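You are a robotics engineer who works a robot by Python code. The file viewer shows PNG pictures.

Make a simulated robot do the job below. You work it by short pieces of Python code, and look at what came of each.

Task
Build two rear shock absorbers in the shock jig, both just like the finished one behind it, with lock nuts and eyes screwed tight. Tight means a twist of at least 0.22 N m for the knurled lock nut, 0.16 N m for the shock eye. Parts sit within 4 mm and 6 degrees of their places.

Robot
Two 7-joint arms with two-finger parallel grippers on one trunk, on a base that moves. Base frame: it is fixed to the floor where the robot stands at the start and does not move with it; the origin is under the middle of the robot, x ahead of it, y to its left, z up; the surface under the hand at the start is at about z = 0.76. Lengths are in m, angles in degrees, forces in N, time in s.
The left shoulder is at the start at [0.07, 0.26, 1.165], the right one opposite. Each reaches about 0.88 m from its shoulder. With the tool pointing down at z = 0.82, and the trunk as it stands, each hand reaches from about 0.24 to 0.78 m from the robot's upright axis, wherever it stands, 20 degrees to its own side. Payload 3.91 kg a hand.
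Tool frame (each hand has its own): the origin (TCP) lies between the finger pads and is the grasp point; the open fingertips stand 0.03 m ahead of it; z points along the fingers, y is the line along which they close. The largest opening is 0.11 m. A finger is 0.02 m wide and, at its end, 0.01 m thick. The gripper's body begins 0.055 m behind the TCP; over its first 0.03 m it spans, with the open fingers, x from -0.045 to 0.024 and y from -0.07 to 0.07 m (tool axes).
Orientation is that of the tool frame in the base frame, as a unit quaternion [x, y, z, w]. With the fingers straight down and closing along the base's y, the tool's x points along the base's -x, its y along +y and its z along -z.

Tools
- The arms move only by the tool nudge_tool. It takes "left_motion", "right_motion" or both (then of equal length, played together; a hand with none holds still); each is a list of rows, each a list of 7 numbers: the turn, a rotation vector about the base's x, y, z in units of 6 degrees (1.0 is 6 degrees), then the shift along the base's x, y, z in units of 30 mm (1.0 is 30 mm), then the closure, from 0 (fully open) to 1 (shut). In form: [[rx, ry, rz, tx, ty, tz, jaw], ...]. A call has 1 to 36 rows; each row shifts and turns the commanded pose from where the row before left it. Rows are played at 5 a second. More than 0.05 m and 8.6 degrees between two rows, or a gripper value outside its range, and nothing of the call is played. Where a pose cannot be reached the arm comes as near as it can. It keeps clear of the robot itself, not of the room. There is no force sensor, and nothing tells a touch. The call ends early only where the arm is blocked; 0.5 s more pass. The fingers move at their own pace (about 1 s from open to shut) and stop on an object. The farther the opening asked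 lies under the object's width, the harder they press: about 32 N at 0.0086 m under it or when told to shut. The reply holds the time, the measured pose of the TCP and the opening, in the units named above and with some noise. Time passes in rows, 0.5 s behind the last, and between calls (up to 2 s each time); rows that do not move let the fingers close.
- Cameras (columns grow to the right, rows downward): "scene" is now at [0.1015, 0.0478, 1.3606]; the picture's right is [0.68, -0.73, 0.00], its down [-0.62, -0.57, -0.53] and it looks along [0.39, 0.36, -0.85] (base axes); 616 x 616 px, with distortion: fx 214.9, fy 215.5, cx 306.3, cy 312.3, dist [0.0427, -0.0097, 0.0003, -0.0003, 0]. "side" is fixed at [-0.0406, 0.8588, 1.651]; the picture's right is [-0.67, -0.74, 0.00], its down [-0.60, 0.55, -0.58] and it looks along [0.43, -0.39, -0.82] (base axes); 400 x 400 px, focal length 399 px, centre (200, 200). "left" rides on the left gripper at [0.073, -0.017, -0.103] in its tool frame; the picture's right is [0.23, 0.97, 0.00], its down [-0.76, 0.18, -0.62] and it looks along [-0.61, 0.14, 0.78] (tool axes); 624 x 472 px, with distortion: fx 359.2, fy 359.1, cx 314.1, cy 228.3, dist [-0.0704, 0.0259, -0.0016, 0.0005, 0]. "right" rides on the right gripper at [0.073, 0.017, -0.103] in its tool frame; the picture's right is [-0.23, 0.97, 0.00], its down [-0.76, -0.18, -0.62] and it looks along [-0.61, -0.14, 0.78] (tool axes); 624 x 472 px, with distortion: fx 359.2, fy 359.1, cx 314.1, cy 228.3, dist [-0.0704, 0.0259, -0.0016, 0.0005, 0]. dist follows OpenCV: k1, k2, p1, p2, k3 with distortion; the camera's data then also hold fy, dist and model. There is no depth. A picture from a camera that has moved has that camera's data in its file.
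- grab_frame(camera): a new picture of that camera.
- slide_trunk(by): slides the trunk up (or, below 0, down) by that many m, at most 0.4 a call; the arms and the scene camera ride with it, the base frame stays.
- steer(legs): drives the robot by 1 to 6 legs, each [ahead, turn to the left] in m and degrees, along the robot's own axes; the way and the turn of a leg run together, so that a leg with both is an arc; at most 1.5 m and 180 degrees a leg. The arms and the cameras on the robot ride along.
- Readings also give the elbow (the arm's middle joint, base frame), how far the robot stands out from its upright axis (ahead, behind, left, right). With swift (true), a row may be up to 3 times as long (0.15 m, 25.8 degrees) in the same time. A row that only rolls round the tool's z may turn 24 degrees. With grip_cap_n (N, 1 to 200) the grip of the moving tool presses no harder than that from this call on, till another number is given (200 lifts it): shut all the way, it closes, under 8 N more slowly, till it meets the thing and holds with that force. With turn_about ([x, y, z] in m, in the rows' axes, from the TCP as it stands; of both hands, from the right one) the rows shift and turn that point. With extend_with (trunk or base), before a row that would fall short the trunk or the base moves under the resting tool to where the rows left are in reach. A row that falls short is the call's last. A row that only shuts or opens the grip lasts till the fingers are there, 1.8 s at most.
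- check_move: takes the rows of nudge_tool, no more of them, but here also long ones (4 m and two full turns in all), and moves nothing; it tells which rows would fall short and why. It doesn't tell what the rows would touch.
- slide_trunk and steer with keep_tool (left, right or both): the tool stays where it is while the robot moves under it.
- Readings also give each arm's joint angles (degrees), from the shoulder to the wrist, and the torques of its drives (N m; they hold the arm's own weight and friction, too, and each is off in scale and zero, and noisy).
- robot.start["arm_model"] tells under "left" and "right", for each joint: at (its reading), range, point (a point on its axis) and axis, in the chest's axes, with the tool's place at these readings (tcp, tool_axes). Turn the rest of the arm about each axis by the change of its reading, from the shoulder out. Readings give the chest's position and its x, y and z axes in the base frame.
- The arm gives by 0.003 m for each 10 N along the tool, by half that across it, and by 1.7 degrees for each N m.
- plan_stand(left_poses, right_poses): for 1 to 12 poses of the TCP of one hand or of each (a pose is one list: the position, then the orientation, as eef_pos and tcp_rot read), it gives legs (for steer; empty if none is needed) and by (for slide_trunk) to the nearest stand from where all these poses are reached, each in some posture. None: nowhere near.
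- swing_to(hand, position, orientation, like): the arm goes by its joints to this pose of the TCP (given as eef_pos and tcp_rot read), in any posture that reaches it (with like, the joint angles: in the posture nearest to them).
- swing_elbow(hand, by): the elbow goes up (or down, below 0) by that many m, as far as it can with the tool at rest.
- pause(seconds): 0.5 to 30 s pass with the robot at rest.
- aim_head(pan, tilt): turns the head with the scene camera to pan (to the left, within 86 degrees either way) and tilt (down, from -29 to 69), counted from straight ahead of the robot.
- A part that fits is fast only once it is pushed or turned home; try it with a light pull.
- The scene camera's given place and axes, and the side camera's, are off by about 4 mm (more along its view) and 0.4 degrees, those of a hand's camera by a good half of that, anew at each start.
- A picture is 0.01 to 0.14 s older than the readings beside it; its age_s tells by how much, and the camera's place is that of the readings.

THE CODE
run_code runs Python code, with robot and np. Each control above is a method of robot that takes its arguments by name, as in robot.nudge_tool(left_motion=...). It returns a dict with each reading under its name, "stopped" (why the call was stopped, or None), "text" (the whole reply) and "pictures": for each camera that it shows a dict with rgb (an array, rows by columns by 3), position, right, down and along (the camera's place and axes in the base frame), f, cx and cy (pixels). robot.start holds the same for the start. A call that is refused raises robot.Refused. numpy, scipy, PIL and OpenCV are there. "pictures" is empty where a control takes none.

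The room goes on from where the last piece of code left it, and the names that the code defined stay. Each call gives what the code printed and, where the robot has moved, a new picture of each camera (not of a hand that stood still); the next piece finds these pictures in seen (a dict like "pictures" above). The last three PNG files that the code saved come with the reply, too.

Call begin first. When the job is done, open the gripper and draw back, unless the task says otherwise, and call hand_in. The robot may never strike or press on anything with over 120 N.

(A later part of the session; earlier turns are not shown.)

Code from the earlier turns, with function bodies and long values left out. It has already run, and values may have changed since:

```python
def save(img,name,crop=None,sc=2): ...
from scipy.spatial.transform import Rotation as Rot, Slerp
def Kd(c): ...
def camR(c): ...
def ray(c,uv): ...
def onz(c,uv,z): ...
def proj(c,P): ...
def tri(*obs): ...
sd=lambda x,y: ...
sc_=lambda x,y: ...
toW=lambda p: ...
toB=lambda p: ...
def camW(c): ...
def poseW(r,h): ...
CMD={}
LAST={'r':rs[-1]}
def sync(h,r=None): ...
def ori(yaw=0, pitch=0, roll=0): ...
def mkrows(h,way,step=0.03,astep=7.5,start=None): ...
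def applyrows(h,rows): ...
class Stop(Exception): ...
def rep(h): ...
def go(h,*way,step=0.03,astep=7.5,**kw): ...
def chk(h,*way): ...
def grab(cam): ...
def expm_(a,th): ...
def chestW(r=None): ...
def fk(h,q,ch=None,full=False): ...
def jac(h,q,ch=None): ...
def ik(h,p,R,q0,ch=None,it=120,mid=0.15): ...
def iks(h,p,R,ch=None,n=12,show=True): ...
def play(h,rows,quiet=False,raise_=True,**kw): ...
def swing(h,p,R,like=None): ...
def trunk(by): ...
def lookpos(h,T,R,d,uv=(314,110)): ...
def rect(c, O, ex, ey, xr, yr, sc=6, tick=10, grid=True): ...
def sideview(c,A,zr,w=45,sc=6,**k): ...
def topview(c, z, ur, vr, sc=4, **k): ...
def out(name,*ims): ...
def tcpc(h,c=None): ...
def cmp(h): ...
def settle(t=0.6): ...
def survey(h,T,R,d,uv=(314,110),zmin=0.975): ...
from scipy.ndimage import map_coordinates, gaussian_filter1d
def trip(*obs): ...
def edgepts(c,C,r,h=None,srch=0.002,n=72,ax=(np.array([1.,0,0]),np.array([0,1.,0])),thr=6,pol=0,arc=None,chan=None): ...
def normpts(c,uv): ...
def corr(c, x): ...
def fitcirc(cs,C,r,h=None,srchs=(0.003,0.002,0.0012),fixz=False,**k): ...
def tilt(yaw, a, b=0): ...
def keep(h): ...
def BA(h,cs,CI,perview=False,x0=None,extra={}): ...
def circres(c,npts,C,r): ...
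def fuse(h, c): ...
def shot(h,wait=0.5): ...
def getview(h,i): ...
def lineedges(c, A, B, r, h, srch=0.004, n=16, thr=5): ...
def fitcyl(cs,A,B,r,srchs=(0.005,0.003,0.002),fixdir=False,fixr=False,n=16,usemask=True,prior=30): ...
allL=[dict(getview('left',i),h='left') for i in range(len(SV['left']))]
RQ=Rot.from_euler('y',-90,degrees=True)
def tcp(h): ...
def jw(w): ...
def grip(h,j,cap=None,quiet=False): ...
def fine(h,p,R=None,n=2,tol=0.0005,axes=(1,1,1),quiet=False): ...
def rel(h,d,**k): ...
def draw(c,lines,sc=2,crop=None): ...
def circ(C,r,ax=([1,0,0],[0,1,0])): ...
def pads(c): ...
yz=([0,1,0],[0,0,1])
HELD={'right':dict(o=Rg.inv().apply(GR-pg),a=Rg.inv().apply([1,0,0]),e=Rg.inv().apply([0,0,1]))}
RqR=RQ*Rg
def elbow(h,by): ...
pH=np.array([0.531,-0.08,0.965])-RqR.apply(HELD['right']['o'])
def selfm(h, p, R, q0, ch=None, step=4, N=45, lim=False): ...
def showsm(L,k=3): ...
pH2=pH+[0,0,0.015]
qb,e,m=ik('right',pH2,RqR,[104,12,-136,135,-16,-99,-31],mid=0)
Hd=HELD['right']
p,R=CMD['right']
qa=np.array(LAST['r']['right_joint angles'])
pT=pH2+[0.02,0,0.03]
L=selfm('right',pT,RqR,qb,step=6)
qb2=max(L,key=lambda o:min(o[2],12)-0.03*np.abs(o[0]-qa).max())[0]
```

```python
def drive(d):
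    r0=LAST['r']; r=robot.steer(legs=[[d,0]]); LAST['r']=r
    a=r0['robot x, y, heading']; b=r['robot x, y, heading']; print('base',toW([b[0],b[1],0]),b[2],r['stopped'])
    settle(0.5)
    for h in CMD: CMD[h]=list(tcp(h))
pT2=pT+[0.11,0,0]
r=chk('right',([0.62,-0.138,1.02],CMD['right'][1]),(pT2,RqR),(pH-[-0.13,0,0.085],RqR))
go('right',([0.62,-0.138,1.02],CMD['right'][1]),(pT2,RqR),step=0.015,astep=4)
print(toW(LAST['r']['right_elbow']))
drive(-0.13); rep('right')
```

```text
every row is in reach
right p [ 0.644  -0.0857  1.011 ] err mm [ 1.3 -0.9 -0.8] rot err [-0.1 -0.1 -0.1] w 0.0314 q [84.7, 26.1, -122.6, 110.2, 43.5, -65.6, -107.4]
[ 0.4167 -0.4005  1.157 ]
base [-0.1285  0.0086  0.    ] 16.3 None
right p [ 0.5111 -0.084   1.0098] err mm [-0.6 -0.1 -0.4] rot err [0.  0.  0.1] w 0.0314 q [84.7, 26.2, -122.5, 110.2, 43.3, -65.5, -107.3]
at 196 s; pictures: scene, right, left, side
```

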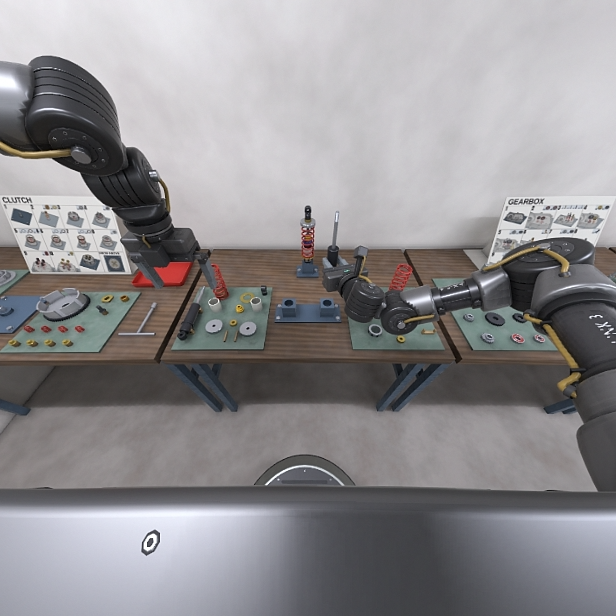

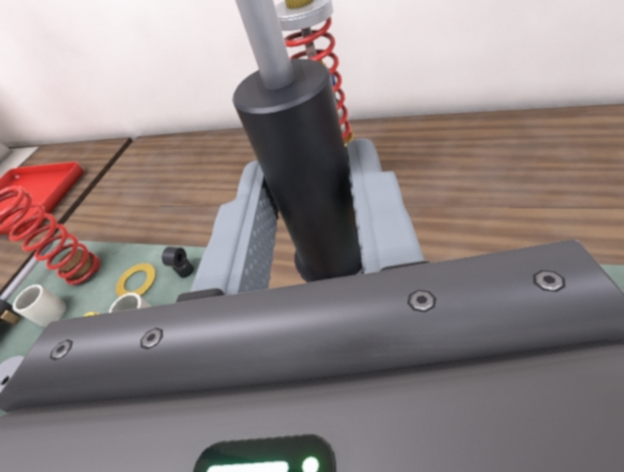

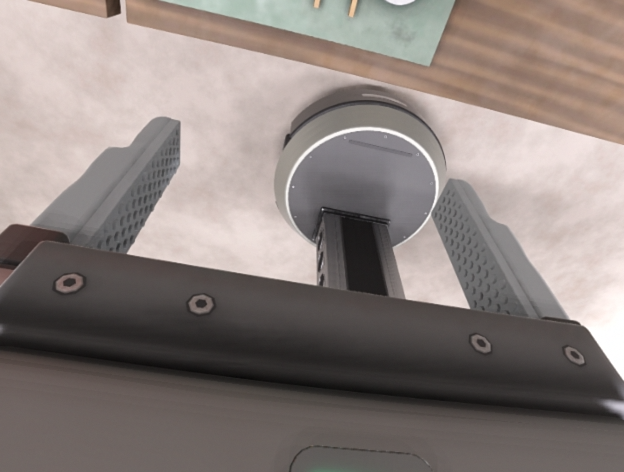

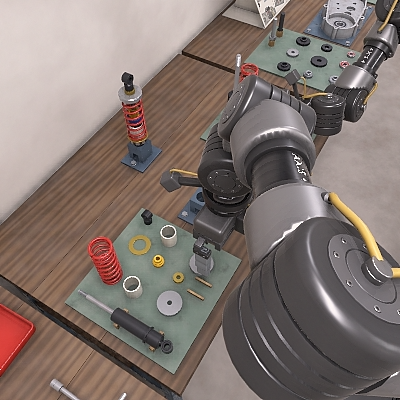

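```python
JR=np.array([0.5311,-0.080,0.824]); JL=np.array([0.5308,0.0593,0.824])
pH=np.array([JR[0],JR[1],0.945])-RqR.apply(Hd['o'])
go('right',(pH,RqR),step=0.015); print(toW(LAST['r']['right_elbow']))
Ro=ori(-50,70,-90); po=lookpos('left',[JR[0],JR[1],0.885],Ro,0.24); print(po)
chk('left',([0.45,0.15,1.05],ori(-40,40,-110)),(po,Ro))
go('left',([0.45,0.15,1.05],ori(-40,40,-110)),(po,Ro)); print(toW(LAST['r']['left_elbow']))
fine('right',pH,RqR)
c=shot('left'); print(c['position']); out('a.png',sideview(c,JR,(780,980),50,5))
```

```text
right p [ 0.515  -0.0873  0.9468] err mm [ 2.1 -2.6  0. ] rot err [-0.   0.  -0.2] w 0.0314 q [76.5, 24.0, -124.1, 102.8, 52.3, -60.0, -113.6]
[ 0.2772 -0.3894  1.1052]
[0.4635 0.0137 0.9249]
every row is in reach
left p [0.4622 0.0118 0.9248] err mm [-1.3 -1.9 -0.1] rot err [-0.2  0.1 -0.2] w 0.1099 q [71.9, 31.0, -104.9, 104.6, 7.7, -27.0, -13.9]
[0.2645 0.4281 1.0894]
right fine: at [ 0.5128 -0.0849  0.9467] left mm [0.1 0.1 0.1] [ 0.11 -0.06  0.03] q [76.2, 23.7, -124.5, 102.8, 53.7, -60.1, -114.5]
[0.4516 0.1368 0.9432]
at 204 s; pictures: scene, right, left, side, a.png
```

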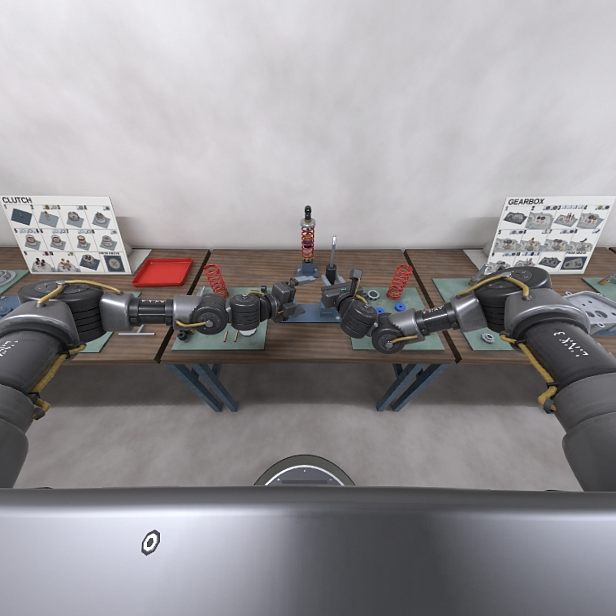

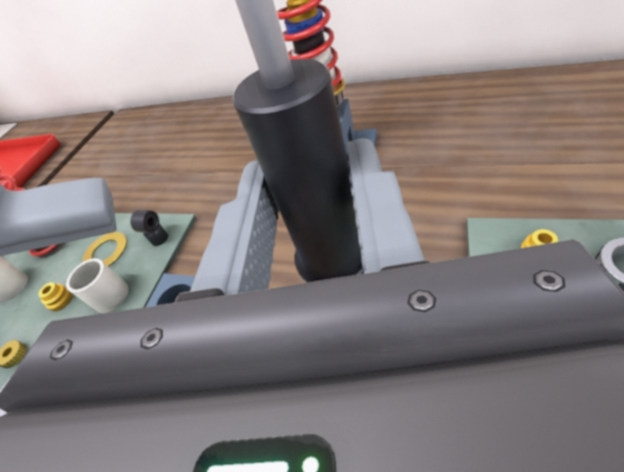

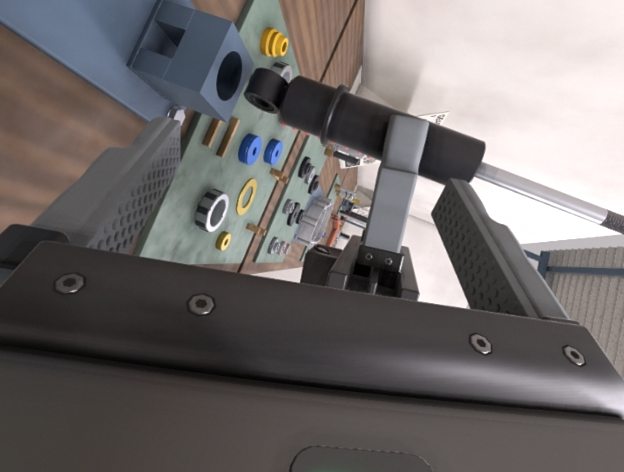

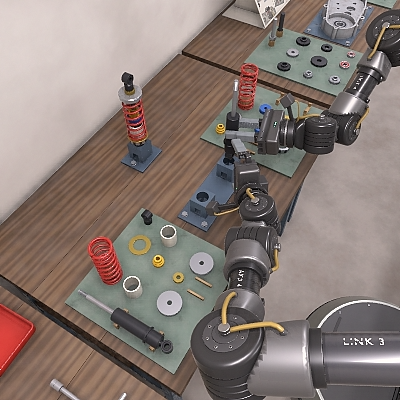

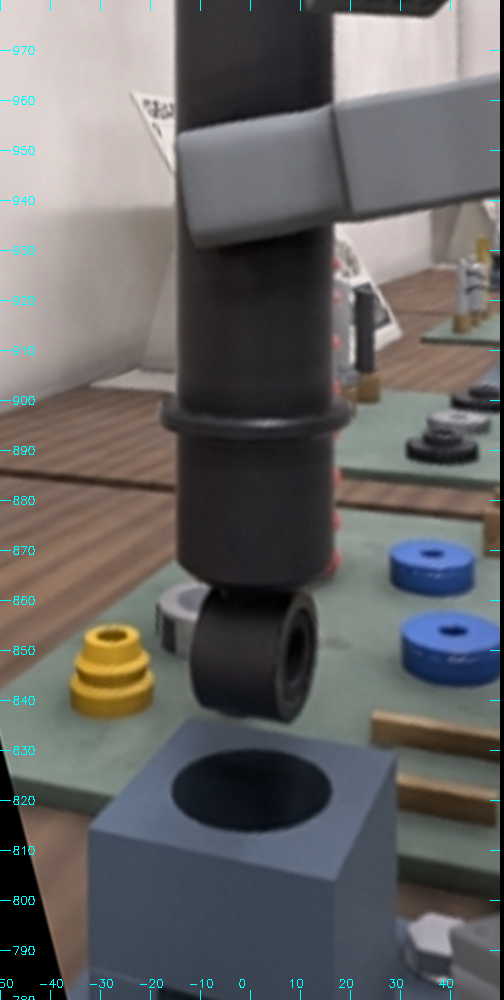

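```python
def vedges(c,A,z0,z1,x0s,srch=2.5,sc=10):
    # mean position (mm, to the right of axis A as the camera sees it) of near-vertical edges
    d=np.array([A[0],A[1],0])-c['position']; d[2]=0; D=np.linalg.norm(d); d/=D; ex=np.array([d[1],-d[0],0]); o=[]
    for x0 in x0s:
        im=rect(c,[A[0],A[1],0],ex,[0,0,1],(x0-srch,x0+srch),(z0,z1),sc,grid=False).astype('f4')
        g=np.linalg.norm(gaussian_filter1d(im,3,axis=1,order=1,mode='nearest'),axis=2); g=np.median(g,axis=0); k=int(np.argmax(g)); o.append(x0-srch+k/sc)
    return np.round(o,2),round(float(np.mean(o)),2),ex
cr_=shot('right',0)
out('a.png',sideview(cr_,JR,(880,1020),40,6))
for z in((960,975),(900,925),(872,890)): print('L',z,vedges(c,JR,*z,(-14.6,16.6)))
print('L rod',vedges(c,JR,1000,1040,(-3.8,5.8)))
print('L bore',vedges(c,JR,821.5,823.5,(-15.6,16.3)))
print('R',vedges(cr_,JR,968,980,(-15.5,15.5)),vedges(cr_,JR,995,1010,(-4.8,4.8)),vedges(cr_,JR,900,915,(-15.5,15.5)))
```

```text
L (960, 975) (array([-15. ,  16.6]), 0.8, array([-0.9389, -0.3441,  0.    ]))
L (900, 925) (array([-14.6,  16.3]), 0.85, array([-0.9389, -0.3441,  0.    ]))
L (872, 890) (array([-14.7,  16.6]), 0.95, array([-0.9389, -0.3441,  0.    ]))
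L rod (array([-4.2,  5.6]), 0.7, array([-0.9389, -0.3441,  0.    ]))
L bore (array([-15.7,  16.2]), 0.25, array([-0.9389, -0.3441,  0.    ]))
R (array([-16.5,  15.2]), -0.65, array([ 0.406 , -0.9139,  0.    ])) (array([-5.5,  4.2]), -0.65, array([ 0.406 , -0.9139,  0.    ])) (array([-16.2,  14.1]), -1.05, array([ 0.406 , -0.9139,  0.    ]))
at 204 s; pictures: a.png
```

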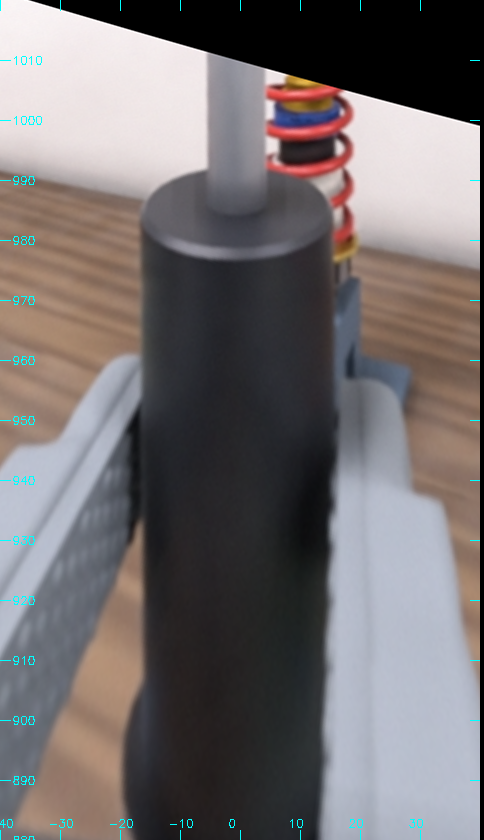

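```python
pI=pH+[0.0008,-0.0003,0]
rel('right',[0.0008,-0.0003,-0.010],step=0.005,quiet=True); fine('right',pI-[0,0,0.010],RqR)
rel('right',[0,0,-0.027],step=0.004,quiet=True); fine('right',pI-[0,0,0.037],RqR)
c=shot('left',0); cr_=shot('right',0)
print('L',vedges(c,JR,835,855,(-15.3,15.9)),vedges(c,JR,865,885,(-15.3,15.9)))
print('R',vedges(cr_,JR,931,943,(-15.5,15.5)),vedges(cr_,JR,958,973,(-4.8,4.8)))
out('a.png',sideview(c,JR,(790,880),40,8))
```

```text
right fine: at [ 0.5131 -0.0848  0.9358] left mm [ 0.6 -0.3  0.9] [ 0.13 -0.13  0.07] q [74.2, 23.8, -123.0, 101.6, 53.7, -58.8, -115.7]
right fine: at [ 0.5131 -0.0844  0.9093] left mm [ 0.5 -0.6  0.5] [ 0.18 -0.04  0.07] q [71.2, 22.6, -123.9, 97.8, 55.6, -56.5, -116.0]
L (array([-15.3,  16.3]), 0.5, array([-0.939, -0.344,  0.   ])) (array([-15.3,  15.9]), 0.3, array([-0.939, -0.344,  0.   ]))
R (array([-16.6,  15.2]), -0.7, array([ 0.4029, -0.9153,  0.    ])) (array([-5.8,  4. ]), -0.9, array([ 0.4029, -0.9153,  0.    ]))
at 212 s; pictures: scene, right, side, a.png
```

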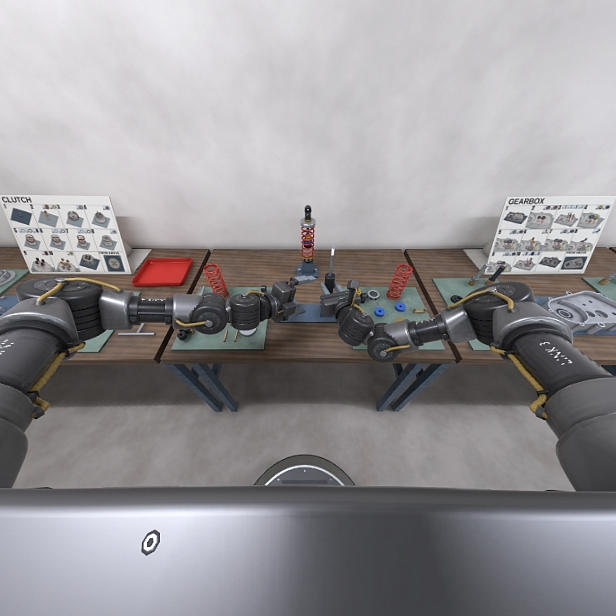

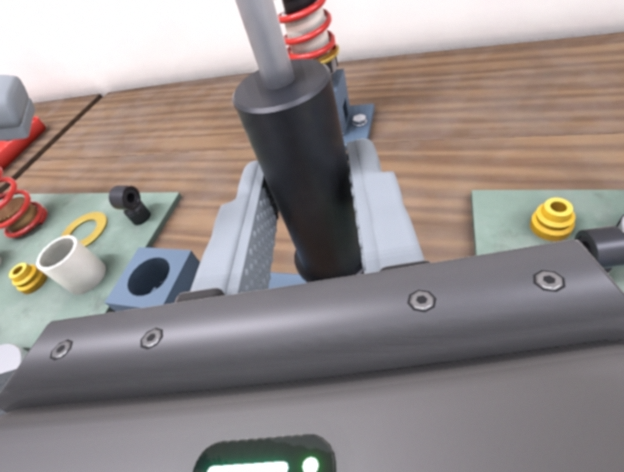

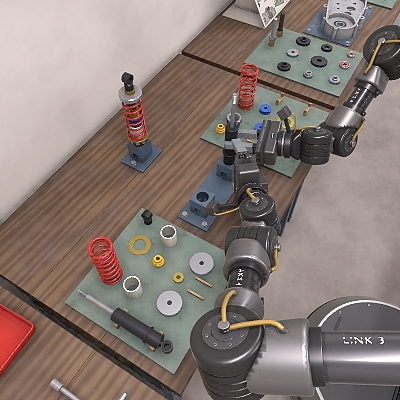

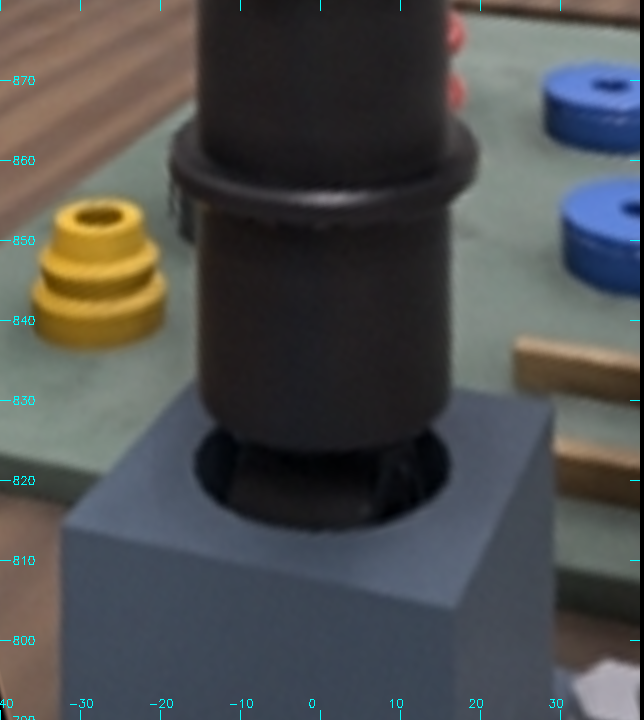

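```python
def tq(h,n=1):
    T=[LAST['r'][h+'_joint torques']]
    for i in range(n-1): settle(0.5); T.append(LAST['r'][h+'_joint torques'])
    return np.mean(T,0)
def wrench(h,dt):
    J=jac(h,LAST['r'][h+'_joint angles']); w=np.array([0.3,0.3,0.3,0.3,0.06,0.06,0.06])
    A=np.vstack([J.T/w[:,None],np.diag([1/100]*3+[1/1.0]*3)]); return -np.linalg.lstsq(A,np.r_[dt/w,np.zeros(6)],rcond=None)[0]
def creep(h,d,n,maxlag=0.003,t0=None,show=True):
    d=np.array(d,float); u=d/np.linalg.norm(d); p0,_=tcp(h); c0=CMD[h][0].copy(); t0=tq(h) if t0 is None else t0
    for i in range(n):
        rel(h,d,quiet=True); p,R=tcp(h); lag=(CMD[h][0]-c0)-(p-p0); F=wrench(h,tq(h)-t0)
        if show: print(i,'p',p,'lag',np.round(lag*1e3,1),'F',np.round(F[:3],1),'w',LAST['r'][h+'_grip_width'])
        if lag@u>maxlag: return False
    return True
rel('right',[0.0002,-0.0005,0],quiet=True)
creep('right',[0,0,-0.003],11)
c=shot('left',0); out('a.png',sideview(c,JR,(770,880),40,8))
```

```text
0 p [ 0.5132 -0.0851  0.9065] lag [-0.   0.7 -0.2] F [ 4.5  2.4 -0.5] w 0.0314
1 p [ 0.5137 -0.0853  0.9042] lag [-0.5  0.9 -0.9] F [-0.1 -1.5  0.3] w 0.0314
2 p [ 0.5121 -0.0855  0.9003] lag [1.1 1.1 0. ] F [ 2.7 -1.   1.6] w 0.0314
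3 p [ 0.5134 -0.0857  0.8968] lag [-0.3  1.3  0.5] F [ 0.4 -0.3  1.2] w 0.0314
4 p [ 0.5137 -0.0852  0.896 ] lag [-0.6  0.8 -1.7] F [0.7 2.1 0.1] w 0.0314
5 p [ 0.5143 -0.0852  0.8921] lag [-1.1  0.7 -0.8] F [ 2.1  3.2 -0.9] w 0.0314
6 p [ 0.5125 -0.0851  0.8891] lag [ 0.6  0.7 -0.8] F [ 3.8  2.3 -1.2] w 0.0314
7 p [ 0.5138 -0.0858  0.8867] lag [-0.7  1.4 -1.4] F [ 3.7  3.4 -1. ] w 0.0314
8 p [ 0.5137 -0.0854  0.8825] lag [-0.5  1.  -0.2] F [-0.5  2.4  1.1] w 0.0314
9 p [ 0.5127 -0.0846  0.8818] lag [ 0.5  0.2 -2.5] F [-0.3  2.5  4.6] w 0.0314
10 p [ 0.5129 -0.0845  0.8813] lag [ 0.3  0.  -5. ] F [1.6 2.4 7.8] w 0.0314
at 218 s; pictures: scene, right, side, a.png
```

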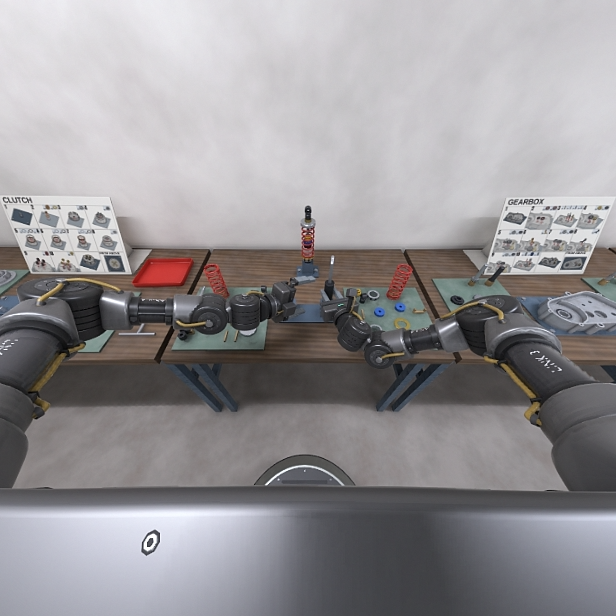

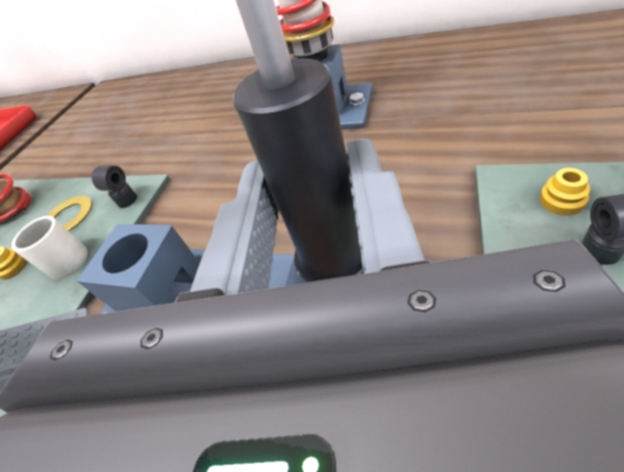

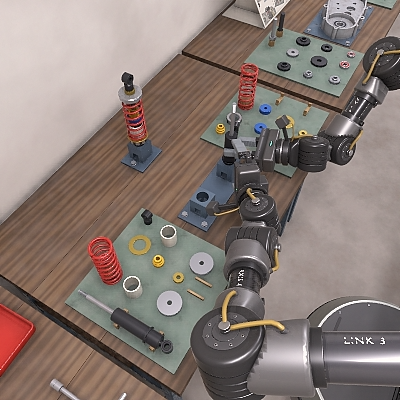

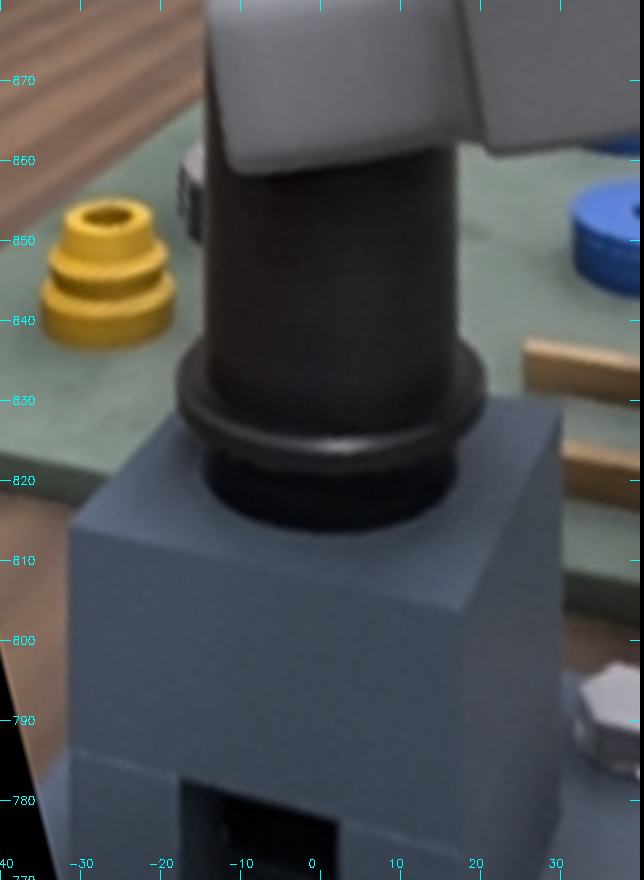

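```python
creep('right',[0,0,-0.002],2,maxlag=0.01)
rel('right',[0,0,0.008],quiet=True); settle(); print(tcp('right')[0],CMD['right'][0])
c=shot('left',0); a=sideview(c,JR,(770,880),40,6)
grip('right',jw(0.05)); 
go('right',(CMD['right'][0]-RqR.apply([0,0,0.045])+[0,0,0.01],),step=0.015)
c=shot('left'); out('a.png',a,sideview(c,JR,(770,880),40,6),sideview(c,JR,(880,1040),40,6))
```

```text
0 p [ 0.513  -0.0845  0.8813] lag [-0.1  0.  -2. ] F [-1.  -0.6  3.1] w 0.0314
1 p [ 0.5128 -0.0848  0.8817] lag [ 0.   0.4 -4.4] F [-3.  -1.8  9.2] w 0.0314
[ 0.5138 -0.0843  0.8817] [ 0.512  -0.084   0.8814]
right width 0.0503
right p [ 0.4705 -0.0965  0.8957] err mm [ 1.4 -1.1 -3.5] rot err [0.1 0.2 0.2] w 0.0503 q [63.9, 24.9, -121.2, 103.6, 68.3, -53.8, -132.6]
at 223 s; pictures: scene, right, side, a.png
```

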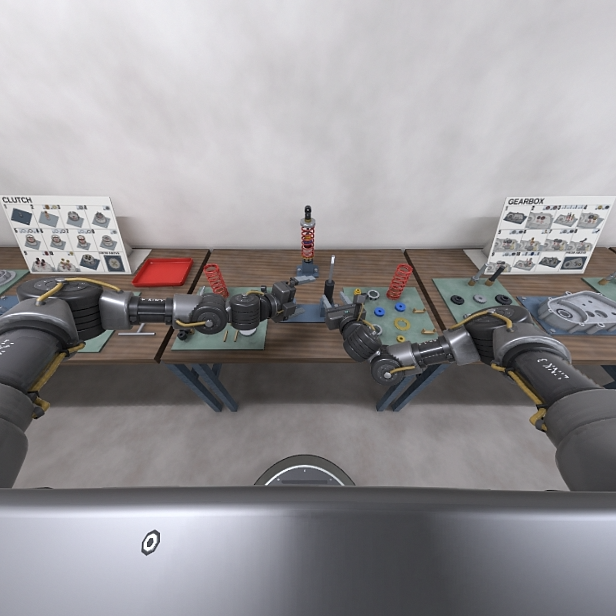

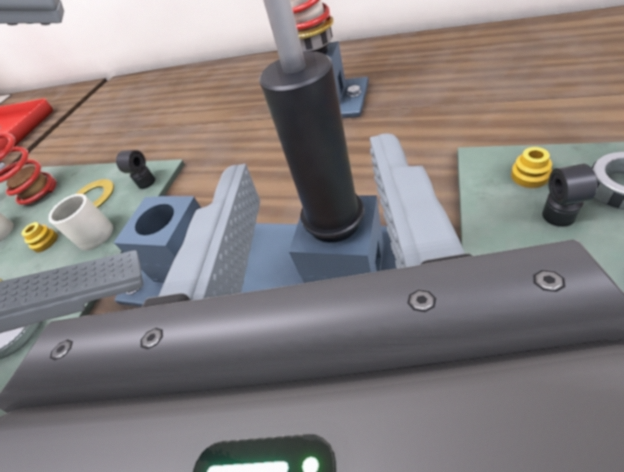

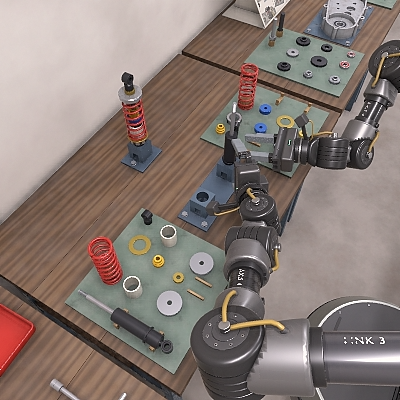

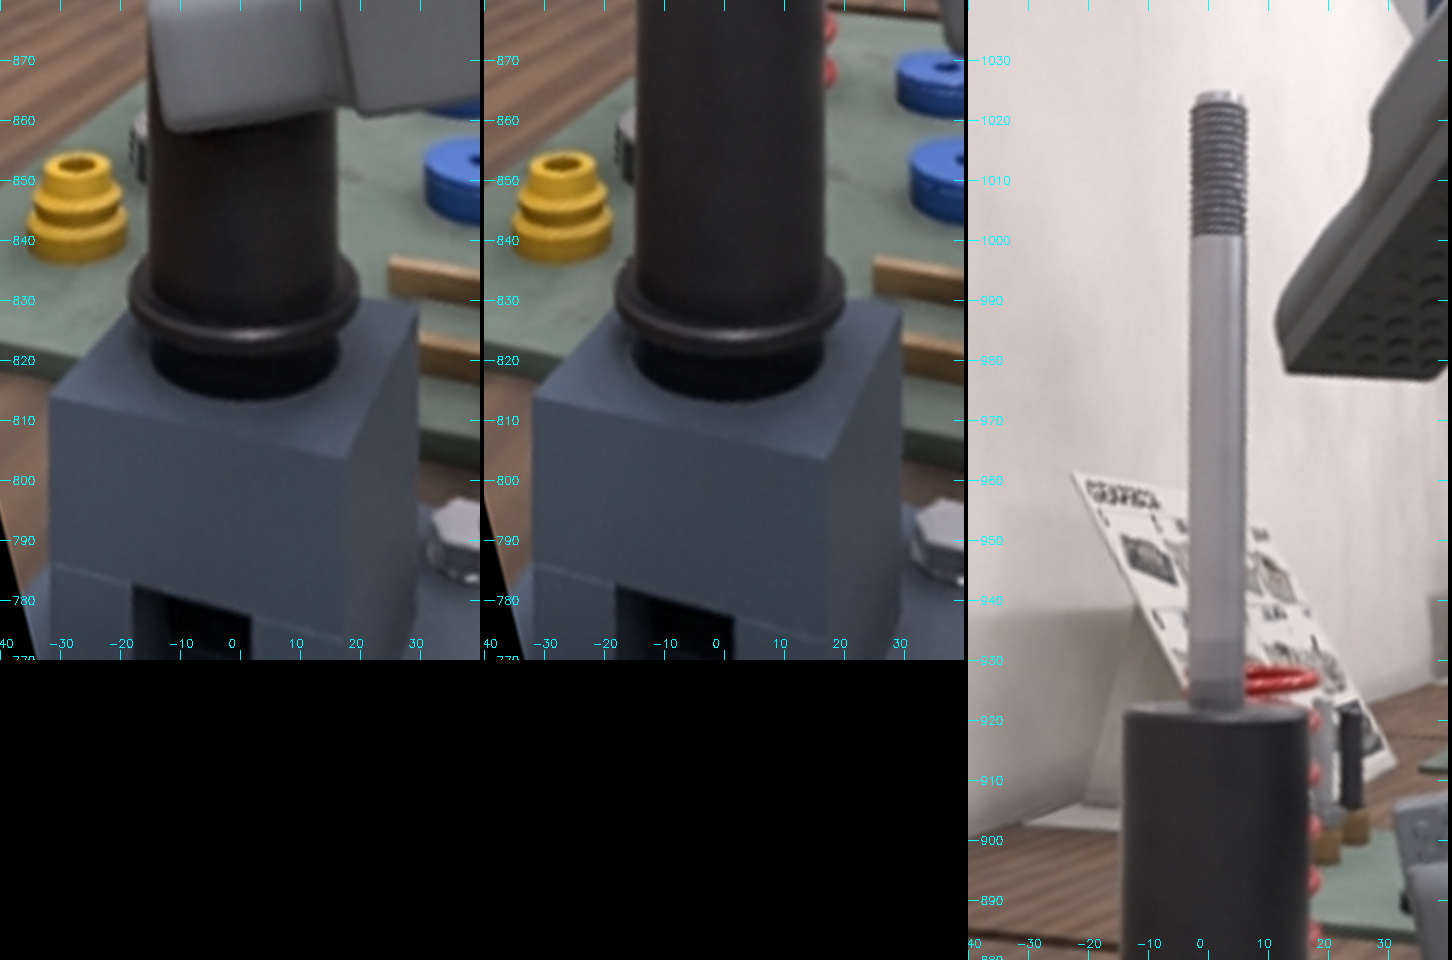

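```python
go('right',([0.43,-0.14,1.0],),([0.42,-0.25,1.06],ori(20,45,180)))
go('left',([0.43,0.10,1.0],),([0.44,0.25,1.06],ori(-20,30,-140)))
trunk(1.15-LAST['r']['chest position'][2])
RpL=Rot.from_euler('x',-15,degrees=True)*ori(0,-3,180)
GL=np.array([0.502,0.411,0.791]); pL=GL-RpL.apply([0,0,0.020])
print(ik('left',pL,RpL,[87,24,-120,31,-70,25,-77]))
showsm(selfm('left',np.r_[JL[:2],0.88],RQ*RpL,[63,26,-99,95,37,-51,-120],step=6))
chk('left',(pL+[0,0,0.10],RpL),(pL,RpL))
```

```text
right p [ 0.4178 -0.2543  1.0603] err mm [-2.2 -4.3  0.3] rot err [ 0.3 -0.   0. ] w 0.0503 q [121.1, 50.6, -121.5, 129.0, -45.4, -25.6, -39.4]
left p [0.4388 0.2493 1.0594] err mm [-1.2 -0.7 -0.6] rot err [-0.3 -0.1 -0.1] w 0.1099 q [119.6, 43.0, -115.2, 116.8, -58.0, -6.9, 3.2]
[-0.2234, 0.2141, 1.1552] None
(array([  88.7269,   31.1416, -119.1799,   40.6023,  -67.7963,   36.7096,  -75.6884]), np.float64(2.3356998306487955e-16), 16.203677698273694)
   [  85.    6. -153.   90.   68.  -69.  -95.] [0.32 0.29 1.09] -6
   [  80.   11. -143.   90.   68.  -63. -106.] [0.31 0.31 1.06] 4
   [  74.   15. -131.   90.   65.  -57. -115.] [0.29 0.34 1.03] 16
   [  67.   19. -118.   91.   62.  -52. -124.] [0.27 0.36 1.  ] 22
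   [  59.   20. -106.   92.   57.  -47. -131.] [0.25 0.37 0.96] 27
   [  52.   21.  -93.   92.   52.  -42. -138.] [0.23 0.37 0.93] 32
   [  44.   20.  -80.   93.   46.  -38. -145.] [0.2  0.36 0.9 ] 27
   [  37.   17.  -68.   94.   40.  -34. -153.] [0.17 0.35 0.87] 19
   [  30.   13.  -56.   95.   33.  -31. -160.] [0.14 0.33 0.84] 12
   [  24.    8.  -44.   95.   25.  -28. -167.] [0.12 0.29 0.82] 5
   [  19.    2.  -33.   96.   17.  -26. -175.] [0.09 0.26 0.81] -3
   [  15.   -6.  -22.   96.    8.  -25. -183.] [0.07 0.21 0.8 ] -11
every row is in reach
at 230 s; pictures: scene, right, left, side
```

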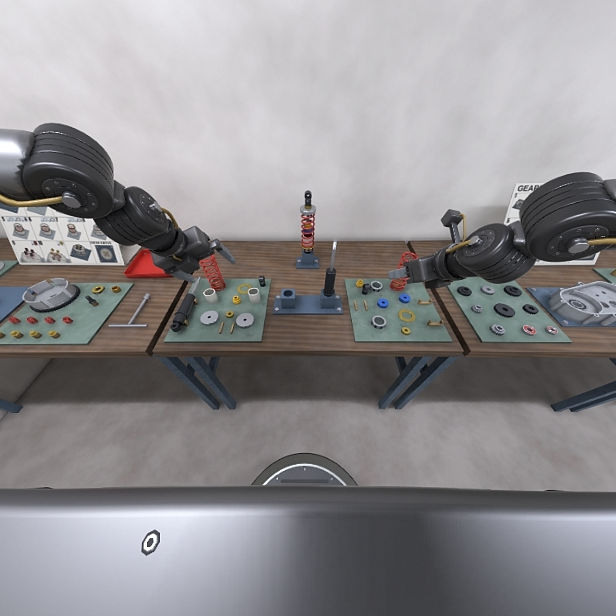

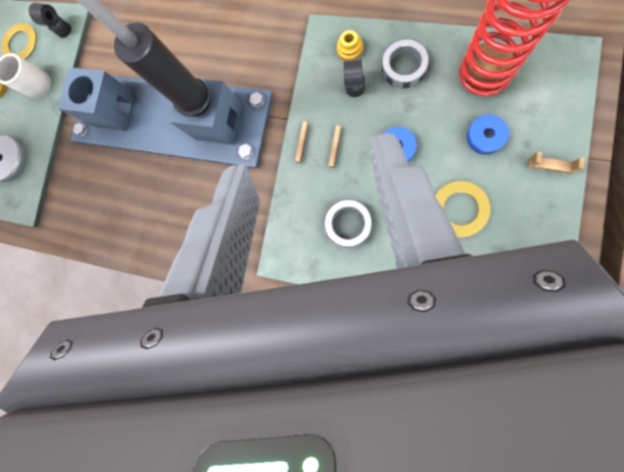

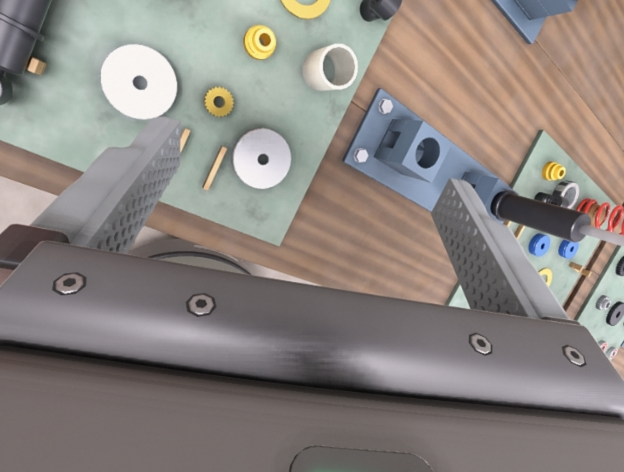

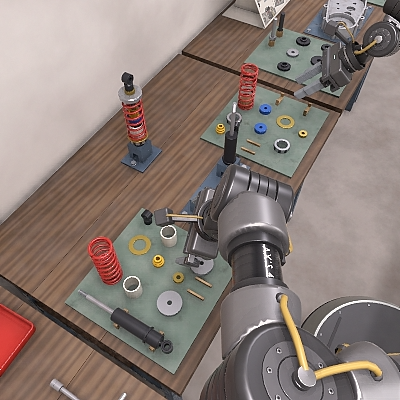

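```python
RpL=Rot.from_euler('x',-15,degrees=True)*ori(0,-7,180); pL=GL-RpL.apply([0,0,0.020])
go('left',([0.49,0.43,1.0],RpL,jw(0.048)),(pL-RpL.apply([0,0,0.035]),RpL),step=0.025)
fine('left',pL-RpL.apply([0,0,0.035]),RpL)
c=shot('left',0)
print(fitcyl(allL+[c],[0.465,0.411,0.791],[0.52,0.411,0.791],0.0157,srchs=(0.002,0.0015)))
print(fitcyl([c],[0.48,0.411,0.791],[0.535,0.411,0.791],0.0157,srchs=(0.002,0.0015),usemask=False,fixr=True,prior=300))
out('a.png',draw(c,[circ([0.5445,0.411,0.791],0.0157,yz),circ([0.456,0.411,0.791],0.019,yz)]+pads(c),3,(130,0,480,330)))
```

```text
left p [0.5099 0.4241 0.8432] err mm [ 1.2 -1.  -0.5] rot err [-0.  -0.1  0. ] w 0.0479 q [95.5, 25.7, -142.1, 38.9, -58.4, 56.7, -68.3]
left fine: at [0.507  0.4246 0.8439] left mm [ 1.7  0.5 -0.1] [ 0.11  0.05 -0.36] q [95.7, 26.3, -141.3, 39.7, -58.9, 55.8, -68.1]
(array([0.465 , 0.4103, 0.7919]), array([0.52  , 0.4101, 0.7928]), np.float64(0.01563), 0.463, 360)
(array([0.48  , 0.4095, 0.7908]), array([0.535 , 0.4103, 0.793 ]), np.float64(0.0157), 0.059, 37)
at 236 s; pictures: scene, left, side, a.png
```

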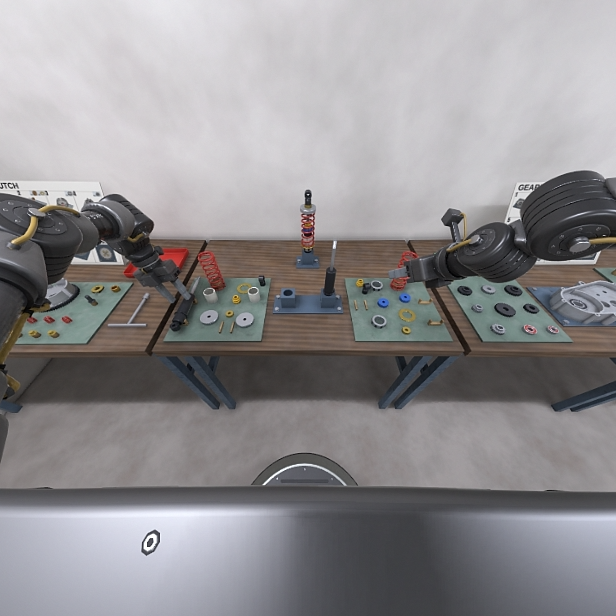

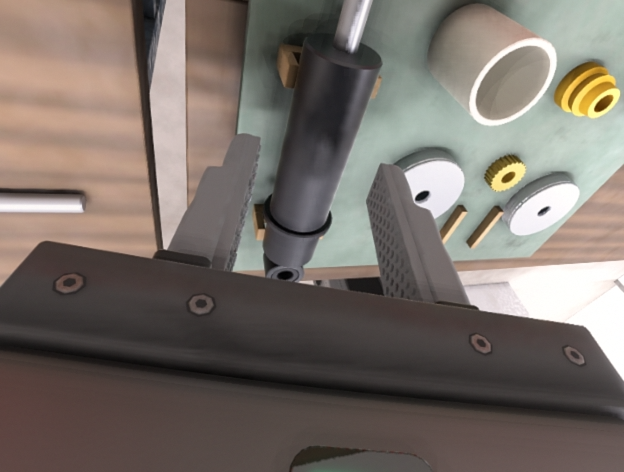

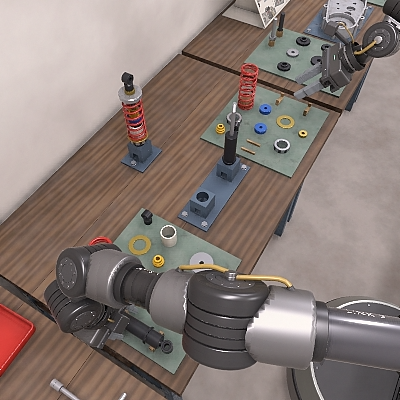

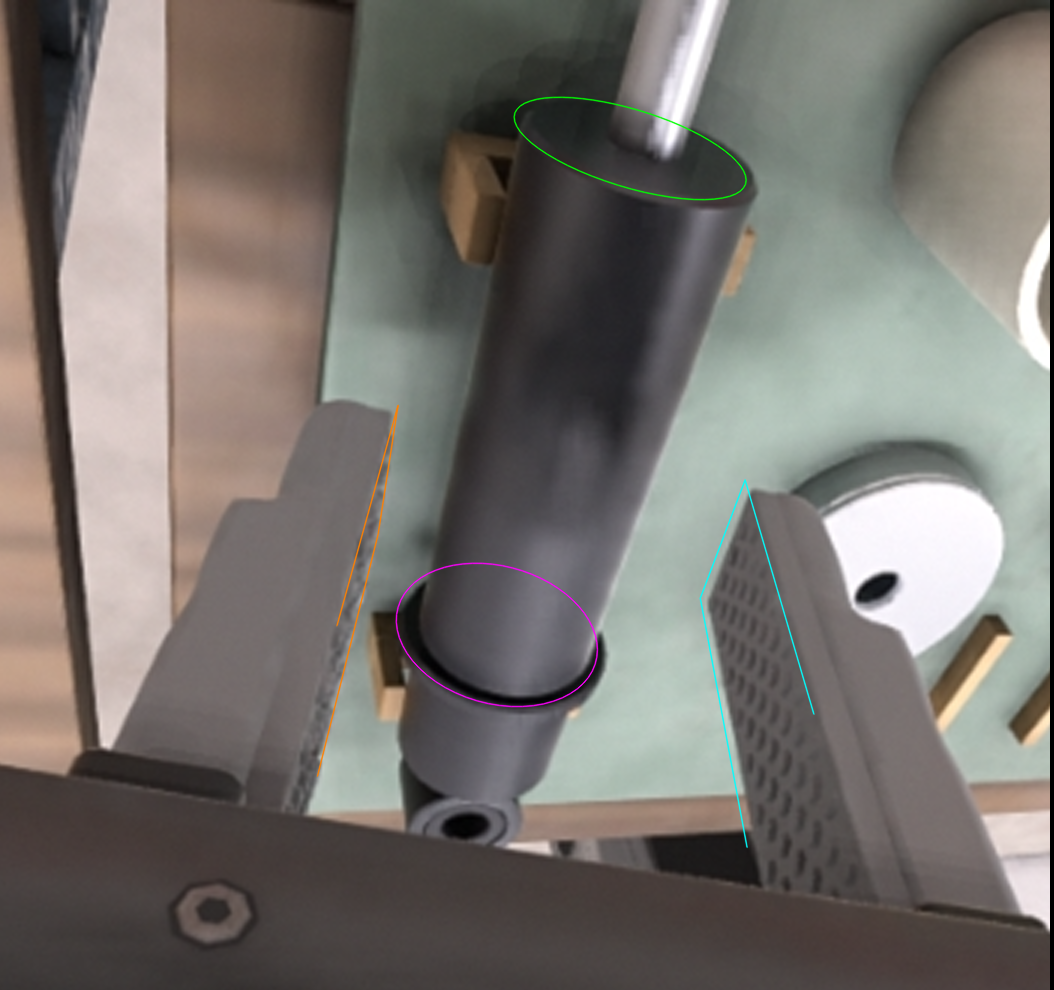

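```python
GL=np.array([0.502,0.4098,0.791]); pL=GL-RpL.apply([0,0,0.020])
rel('left',RpL.apply([0,0,0.035])+[0,-0.0012,0],step=0.012,quiet=True); fine('left',pL,RpL)
grip('left',1.0); settle(); pg,Rg=tcp('left'); print(pg-pL)
HELD['left']=Hl=dict(o=Rg.inv().apply(GL-pg),a=Rg.inv().apply([1,0,0]),e=Rg.inv().apply([0,0,1])); print(Hl)
rel('left',[0,0,0.03],step=0.008,quiet=True); rel('left',[0,0,0.16])
RqL=RQ*Rg; pHL=np.r_[JL[:2],0.99]-RqL.apply(Hl['o'])
way=(([0.50,0.28,1.02],Rot.from_euler('y',-45,degrees=True)*Rg),([0.515,0.16,1.0],Rot.from_euler('y',-75,degrees=True)*Rg),(pHL,RqL))
chk('left',*way,(pHL-[0,0,0.11],RqL))
```

```text
left fine: at [0.5055 0.4146 0.8098] left mm [-1.   0.4  0.4] [ 0.05  0.07 -0.35] q [92.0, 26.3, -138.2, 39.7, -56.9, 52.3, -66.6]
left width 0.031
[-0.0007 -0.0002  0.    ]
{'o': array([ 0.0007, -0.0002,  0.0199]), 'a': array([ 0.9927,  0.0048, -0.1202]), 'e': array([-0.1174,  0.2583, -0.9589])}
left p [0.5028 0.412  1.0002] err mm [-0.7 -3.5 -0.3] rot err [ 0.  -0.2  0.3] w 0.031 q [112.3, 23.5, -147.3, 43.1, -74.8, 64.5, -76.1]
every row is in reach
at 245 s; pictures: scene, left, side
```

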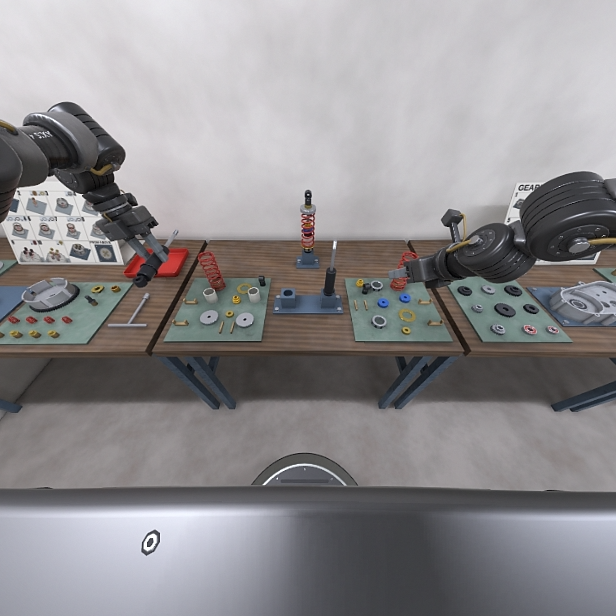

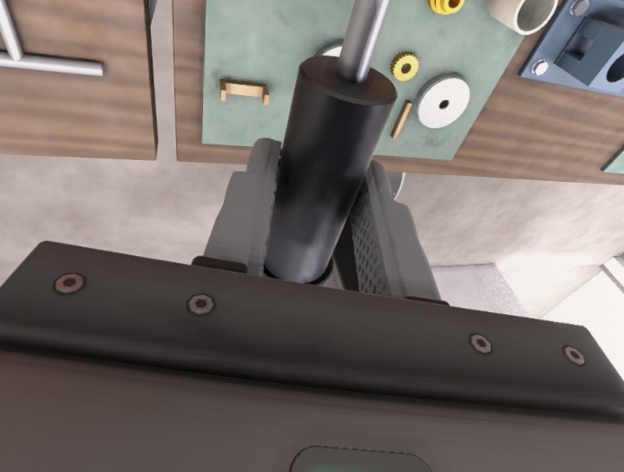

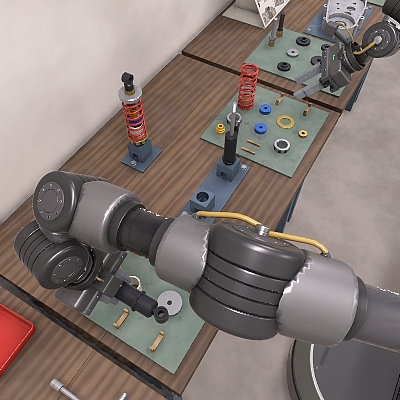

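```python
RqL=Rot.align_vectors([[0,0,1],[-1,0,0]],[[0.9927,0,-0.1202],Hl['e']],weights=[np.inf,1])[0]
pHL=np.r_[JL[:2],0.99]-RqL.apply(Hl['o'])
go('left',*way[:2],(pHL,RqL),step=0.02,astep=5); print(toW(LAST['r']['left_elbow']))
pHL=np.r_[JL[:2],0.945]-RqL.apply(Hl['o']); go('left',(pHL,RqL),step=0.015); print(toW(LAST['r']['left_elbow']))
Ro=ori(50,70,90); po=lookpos('right',[JL[0],JL[1],0.885],Ro,0.25); print(po)
go('right',([0.40,-0.14,1.03],ori(40,55,120),0),(po,Ro)); print(toW(LAST['r']['right_elbow']))
fine('left',pHL,RqL)
c=shot('right'); cl=shot('left',0); out('a.png',sideview(c,JL,(780,980),50,5),sideview(cl,JL,(880,1020),40,6))
for z in((960,975),(900,925),(872,890)): print('obs',z,vedges(c,JL,*z,(-15.7,15.7),3))
print('obs bore',vedges(c,JL,821.5,824,(-16,16)))
print('own',vedges(cl,JL,968,980,(-15.7,15.7)),vedges(cl,JL,995,1005,(-4.8,4.8)))
```

```text
left p [0.5106 0.0642 0.9875] err mm [-1.  -0.  -4.2] rot err [-0.   0.3  0.3] w 0.031 q [96.2, 18.2, -135.3, 110.9, 46.0, -72.8, -95.2]
[0.3109 0.3591 1.169 ]
left p [0.5116 0.0645 0.9453] err mm [-0.   0.2 -1.4] rot err [-0.1  0.  -0.2] w 0.031 q [87.2, 17.1, -135.4, 105.6, 61.4, -68.4, -110.4]
[0.3104 0.3526 1.1141]
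[ 0.4596 -0.0434  0.9274]
right p [ 0.4568 -0.048   0.9259] err mm [-2.8 -4.6 -1.5] rot err [-0.1  0.1 -0.1] w 0.1095 q [82.0, 37.0, -109.2, 112.0, 4.7, -26.4, -7.0]
[ 0.2518 -0.4627  1.0979]
left fine: at [0.511  0.0654 0.9466] left mm [ 0.6 -1.2  0.1] [-0.07  0.13  0.2 ] q [85.9, 18.4, -132.7, 106.1, 61.1, -67.7, -113.1]
obs (960, 975) (array([-18.1,  13.1]), -2.5, array([ 0.937 , -0.3494,  0.    ]))
obs (900, 925) (array([-18. ,  13.1]), -2.45, array([ 0.937 , -0.3494,  0.    ]))
obs (872, 890) (array([-17.6,  13.7]), -1.95, array([ 0.937 , -0.3494,  0.    ]))
obs bore (array([-16.1,  15.4]), -0.35, array([ 0.937 , -0.3494,  0.    ]))
own (array([-16.5,  15.6]), -0.45, array([-0.4129, -0.9108,  0.    ])) (array([-5.5,  4.5]), -0.5, array([-0.4129, -0.9108,  0.    ]))
at 258 s; pictures: scene, right, left, side, a.png
```

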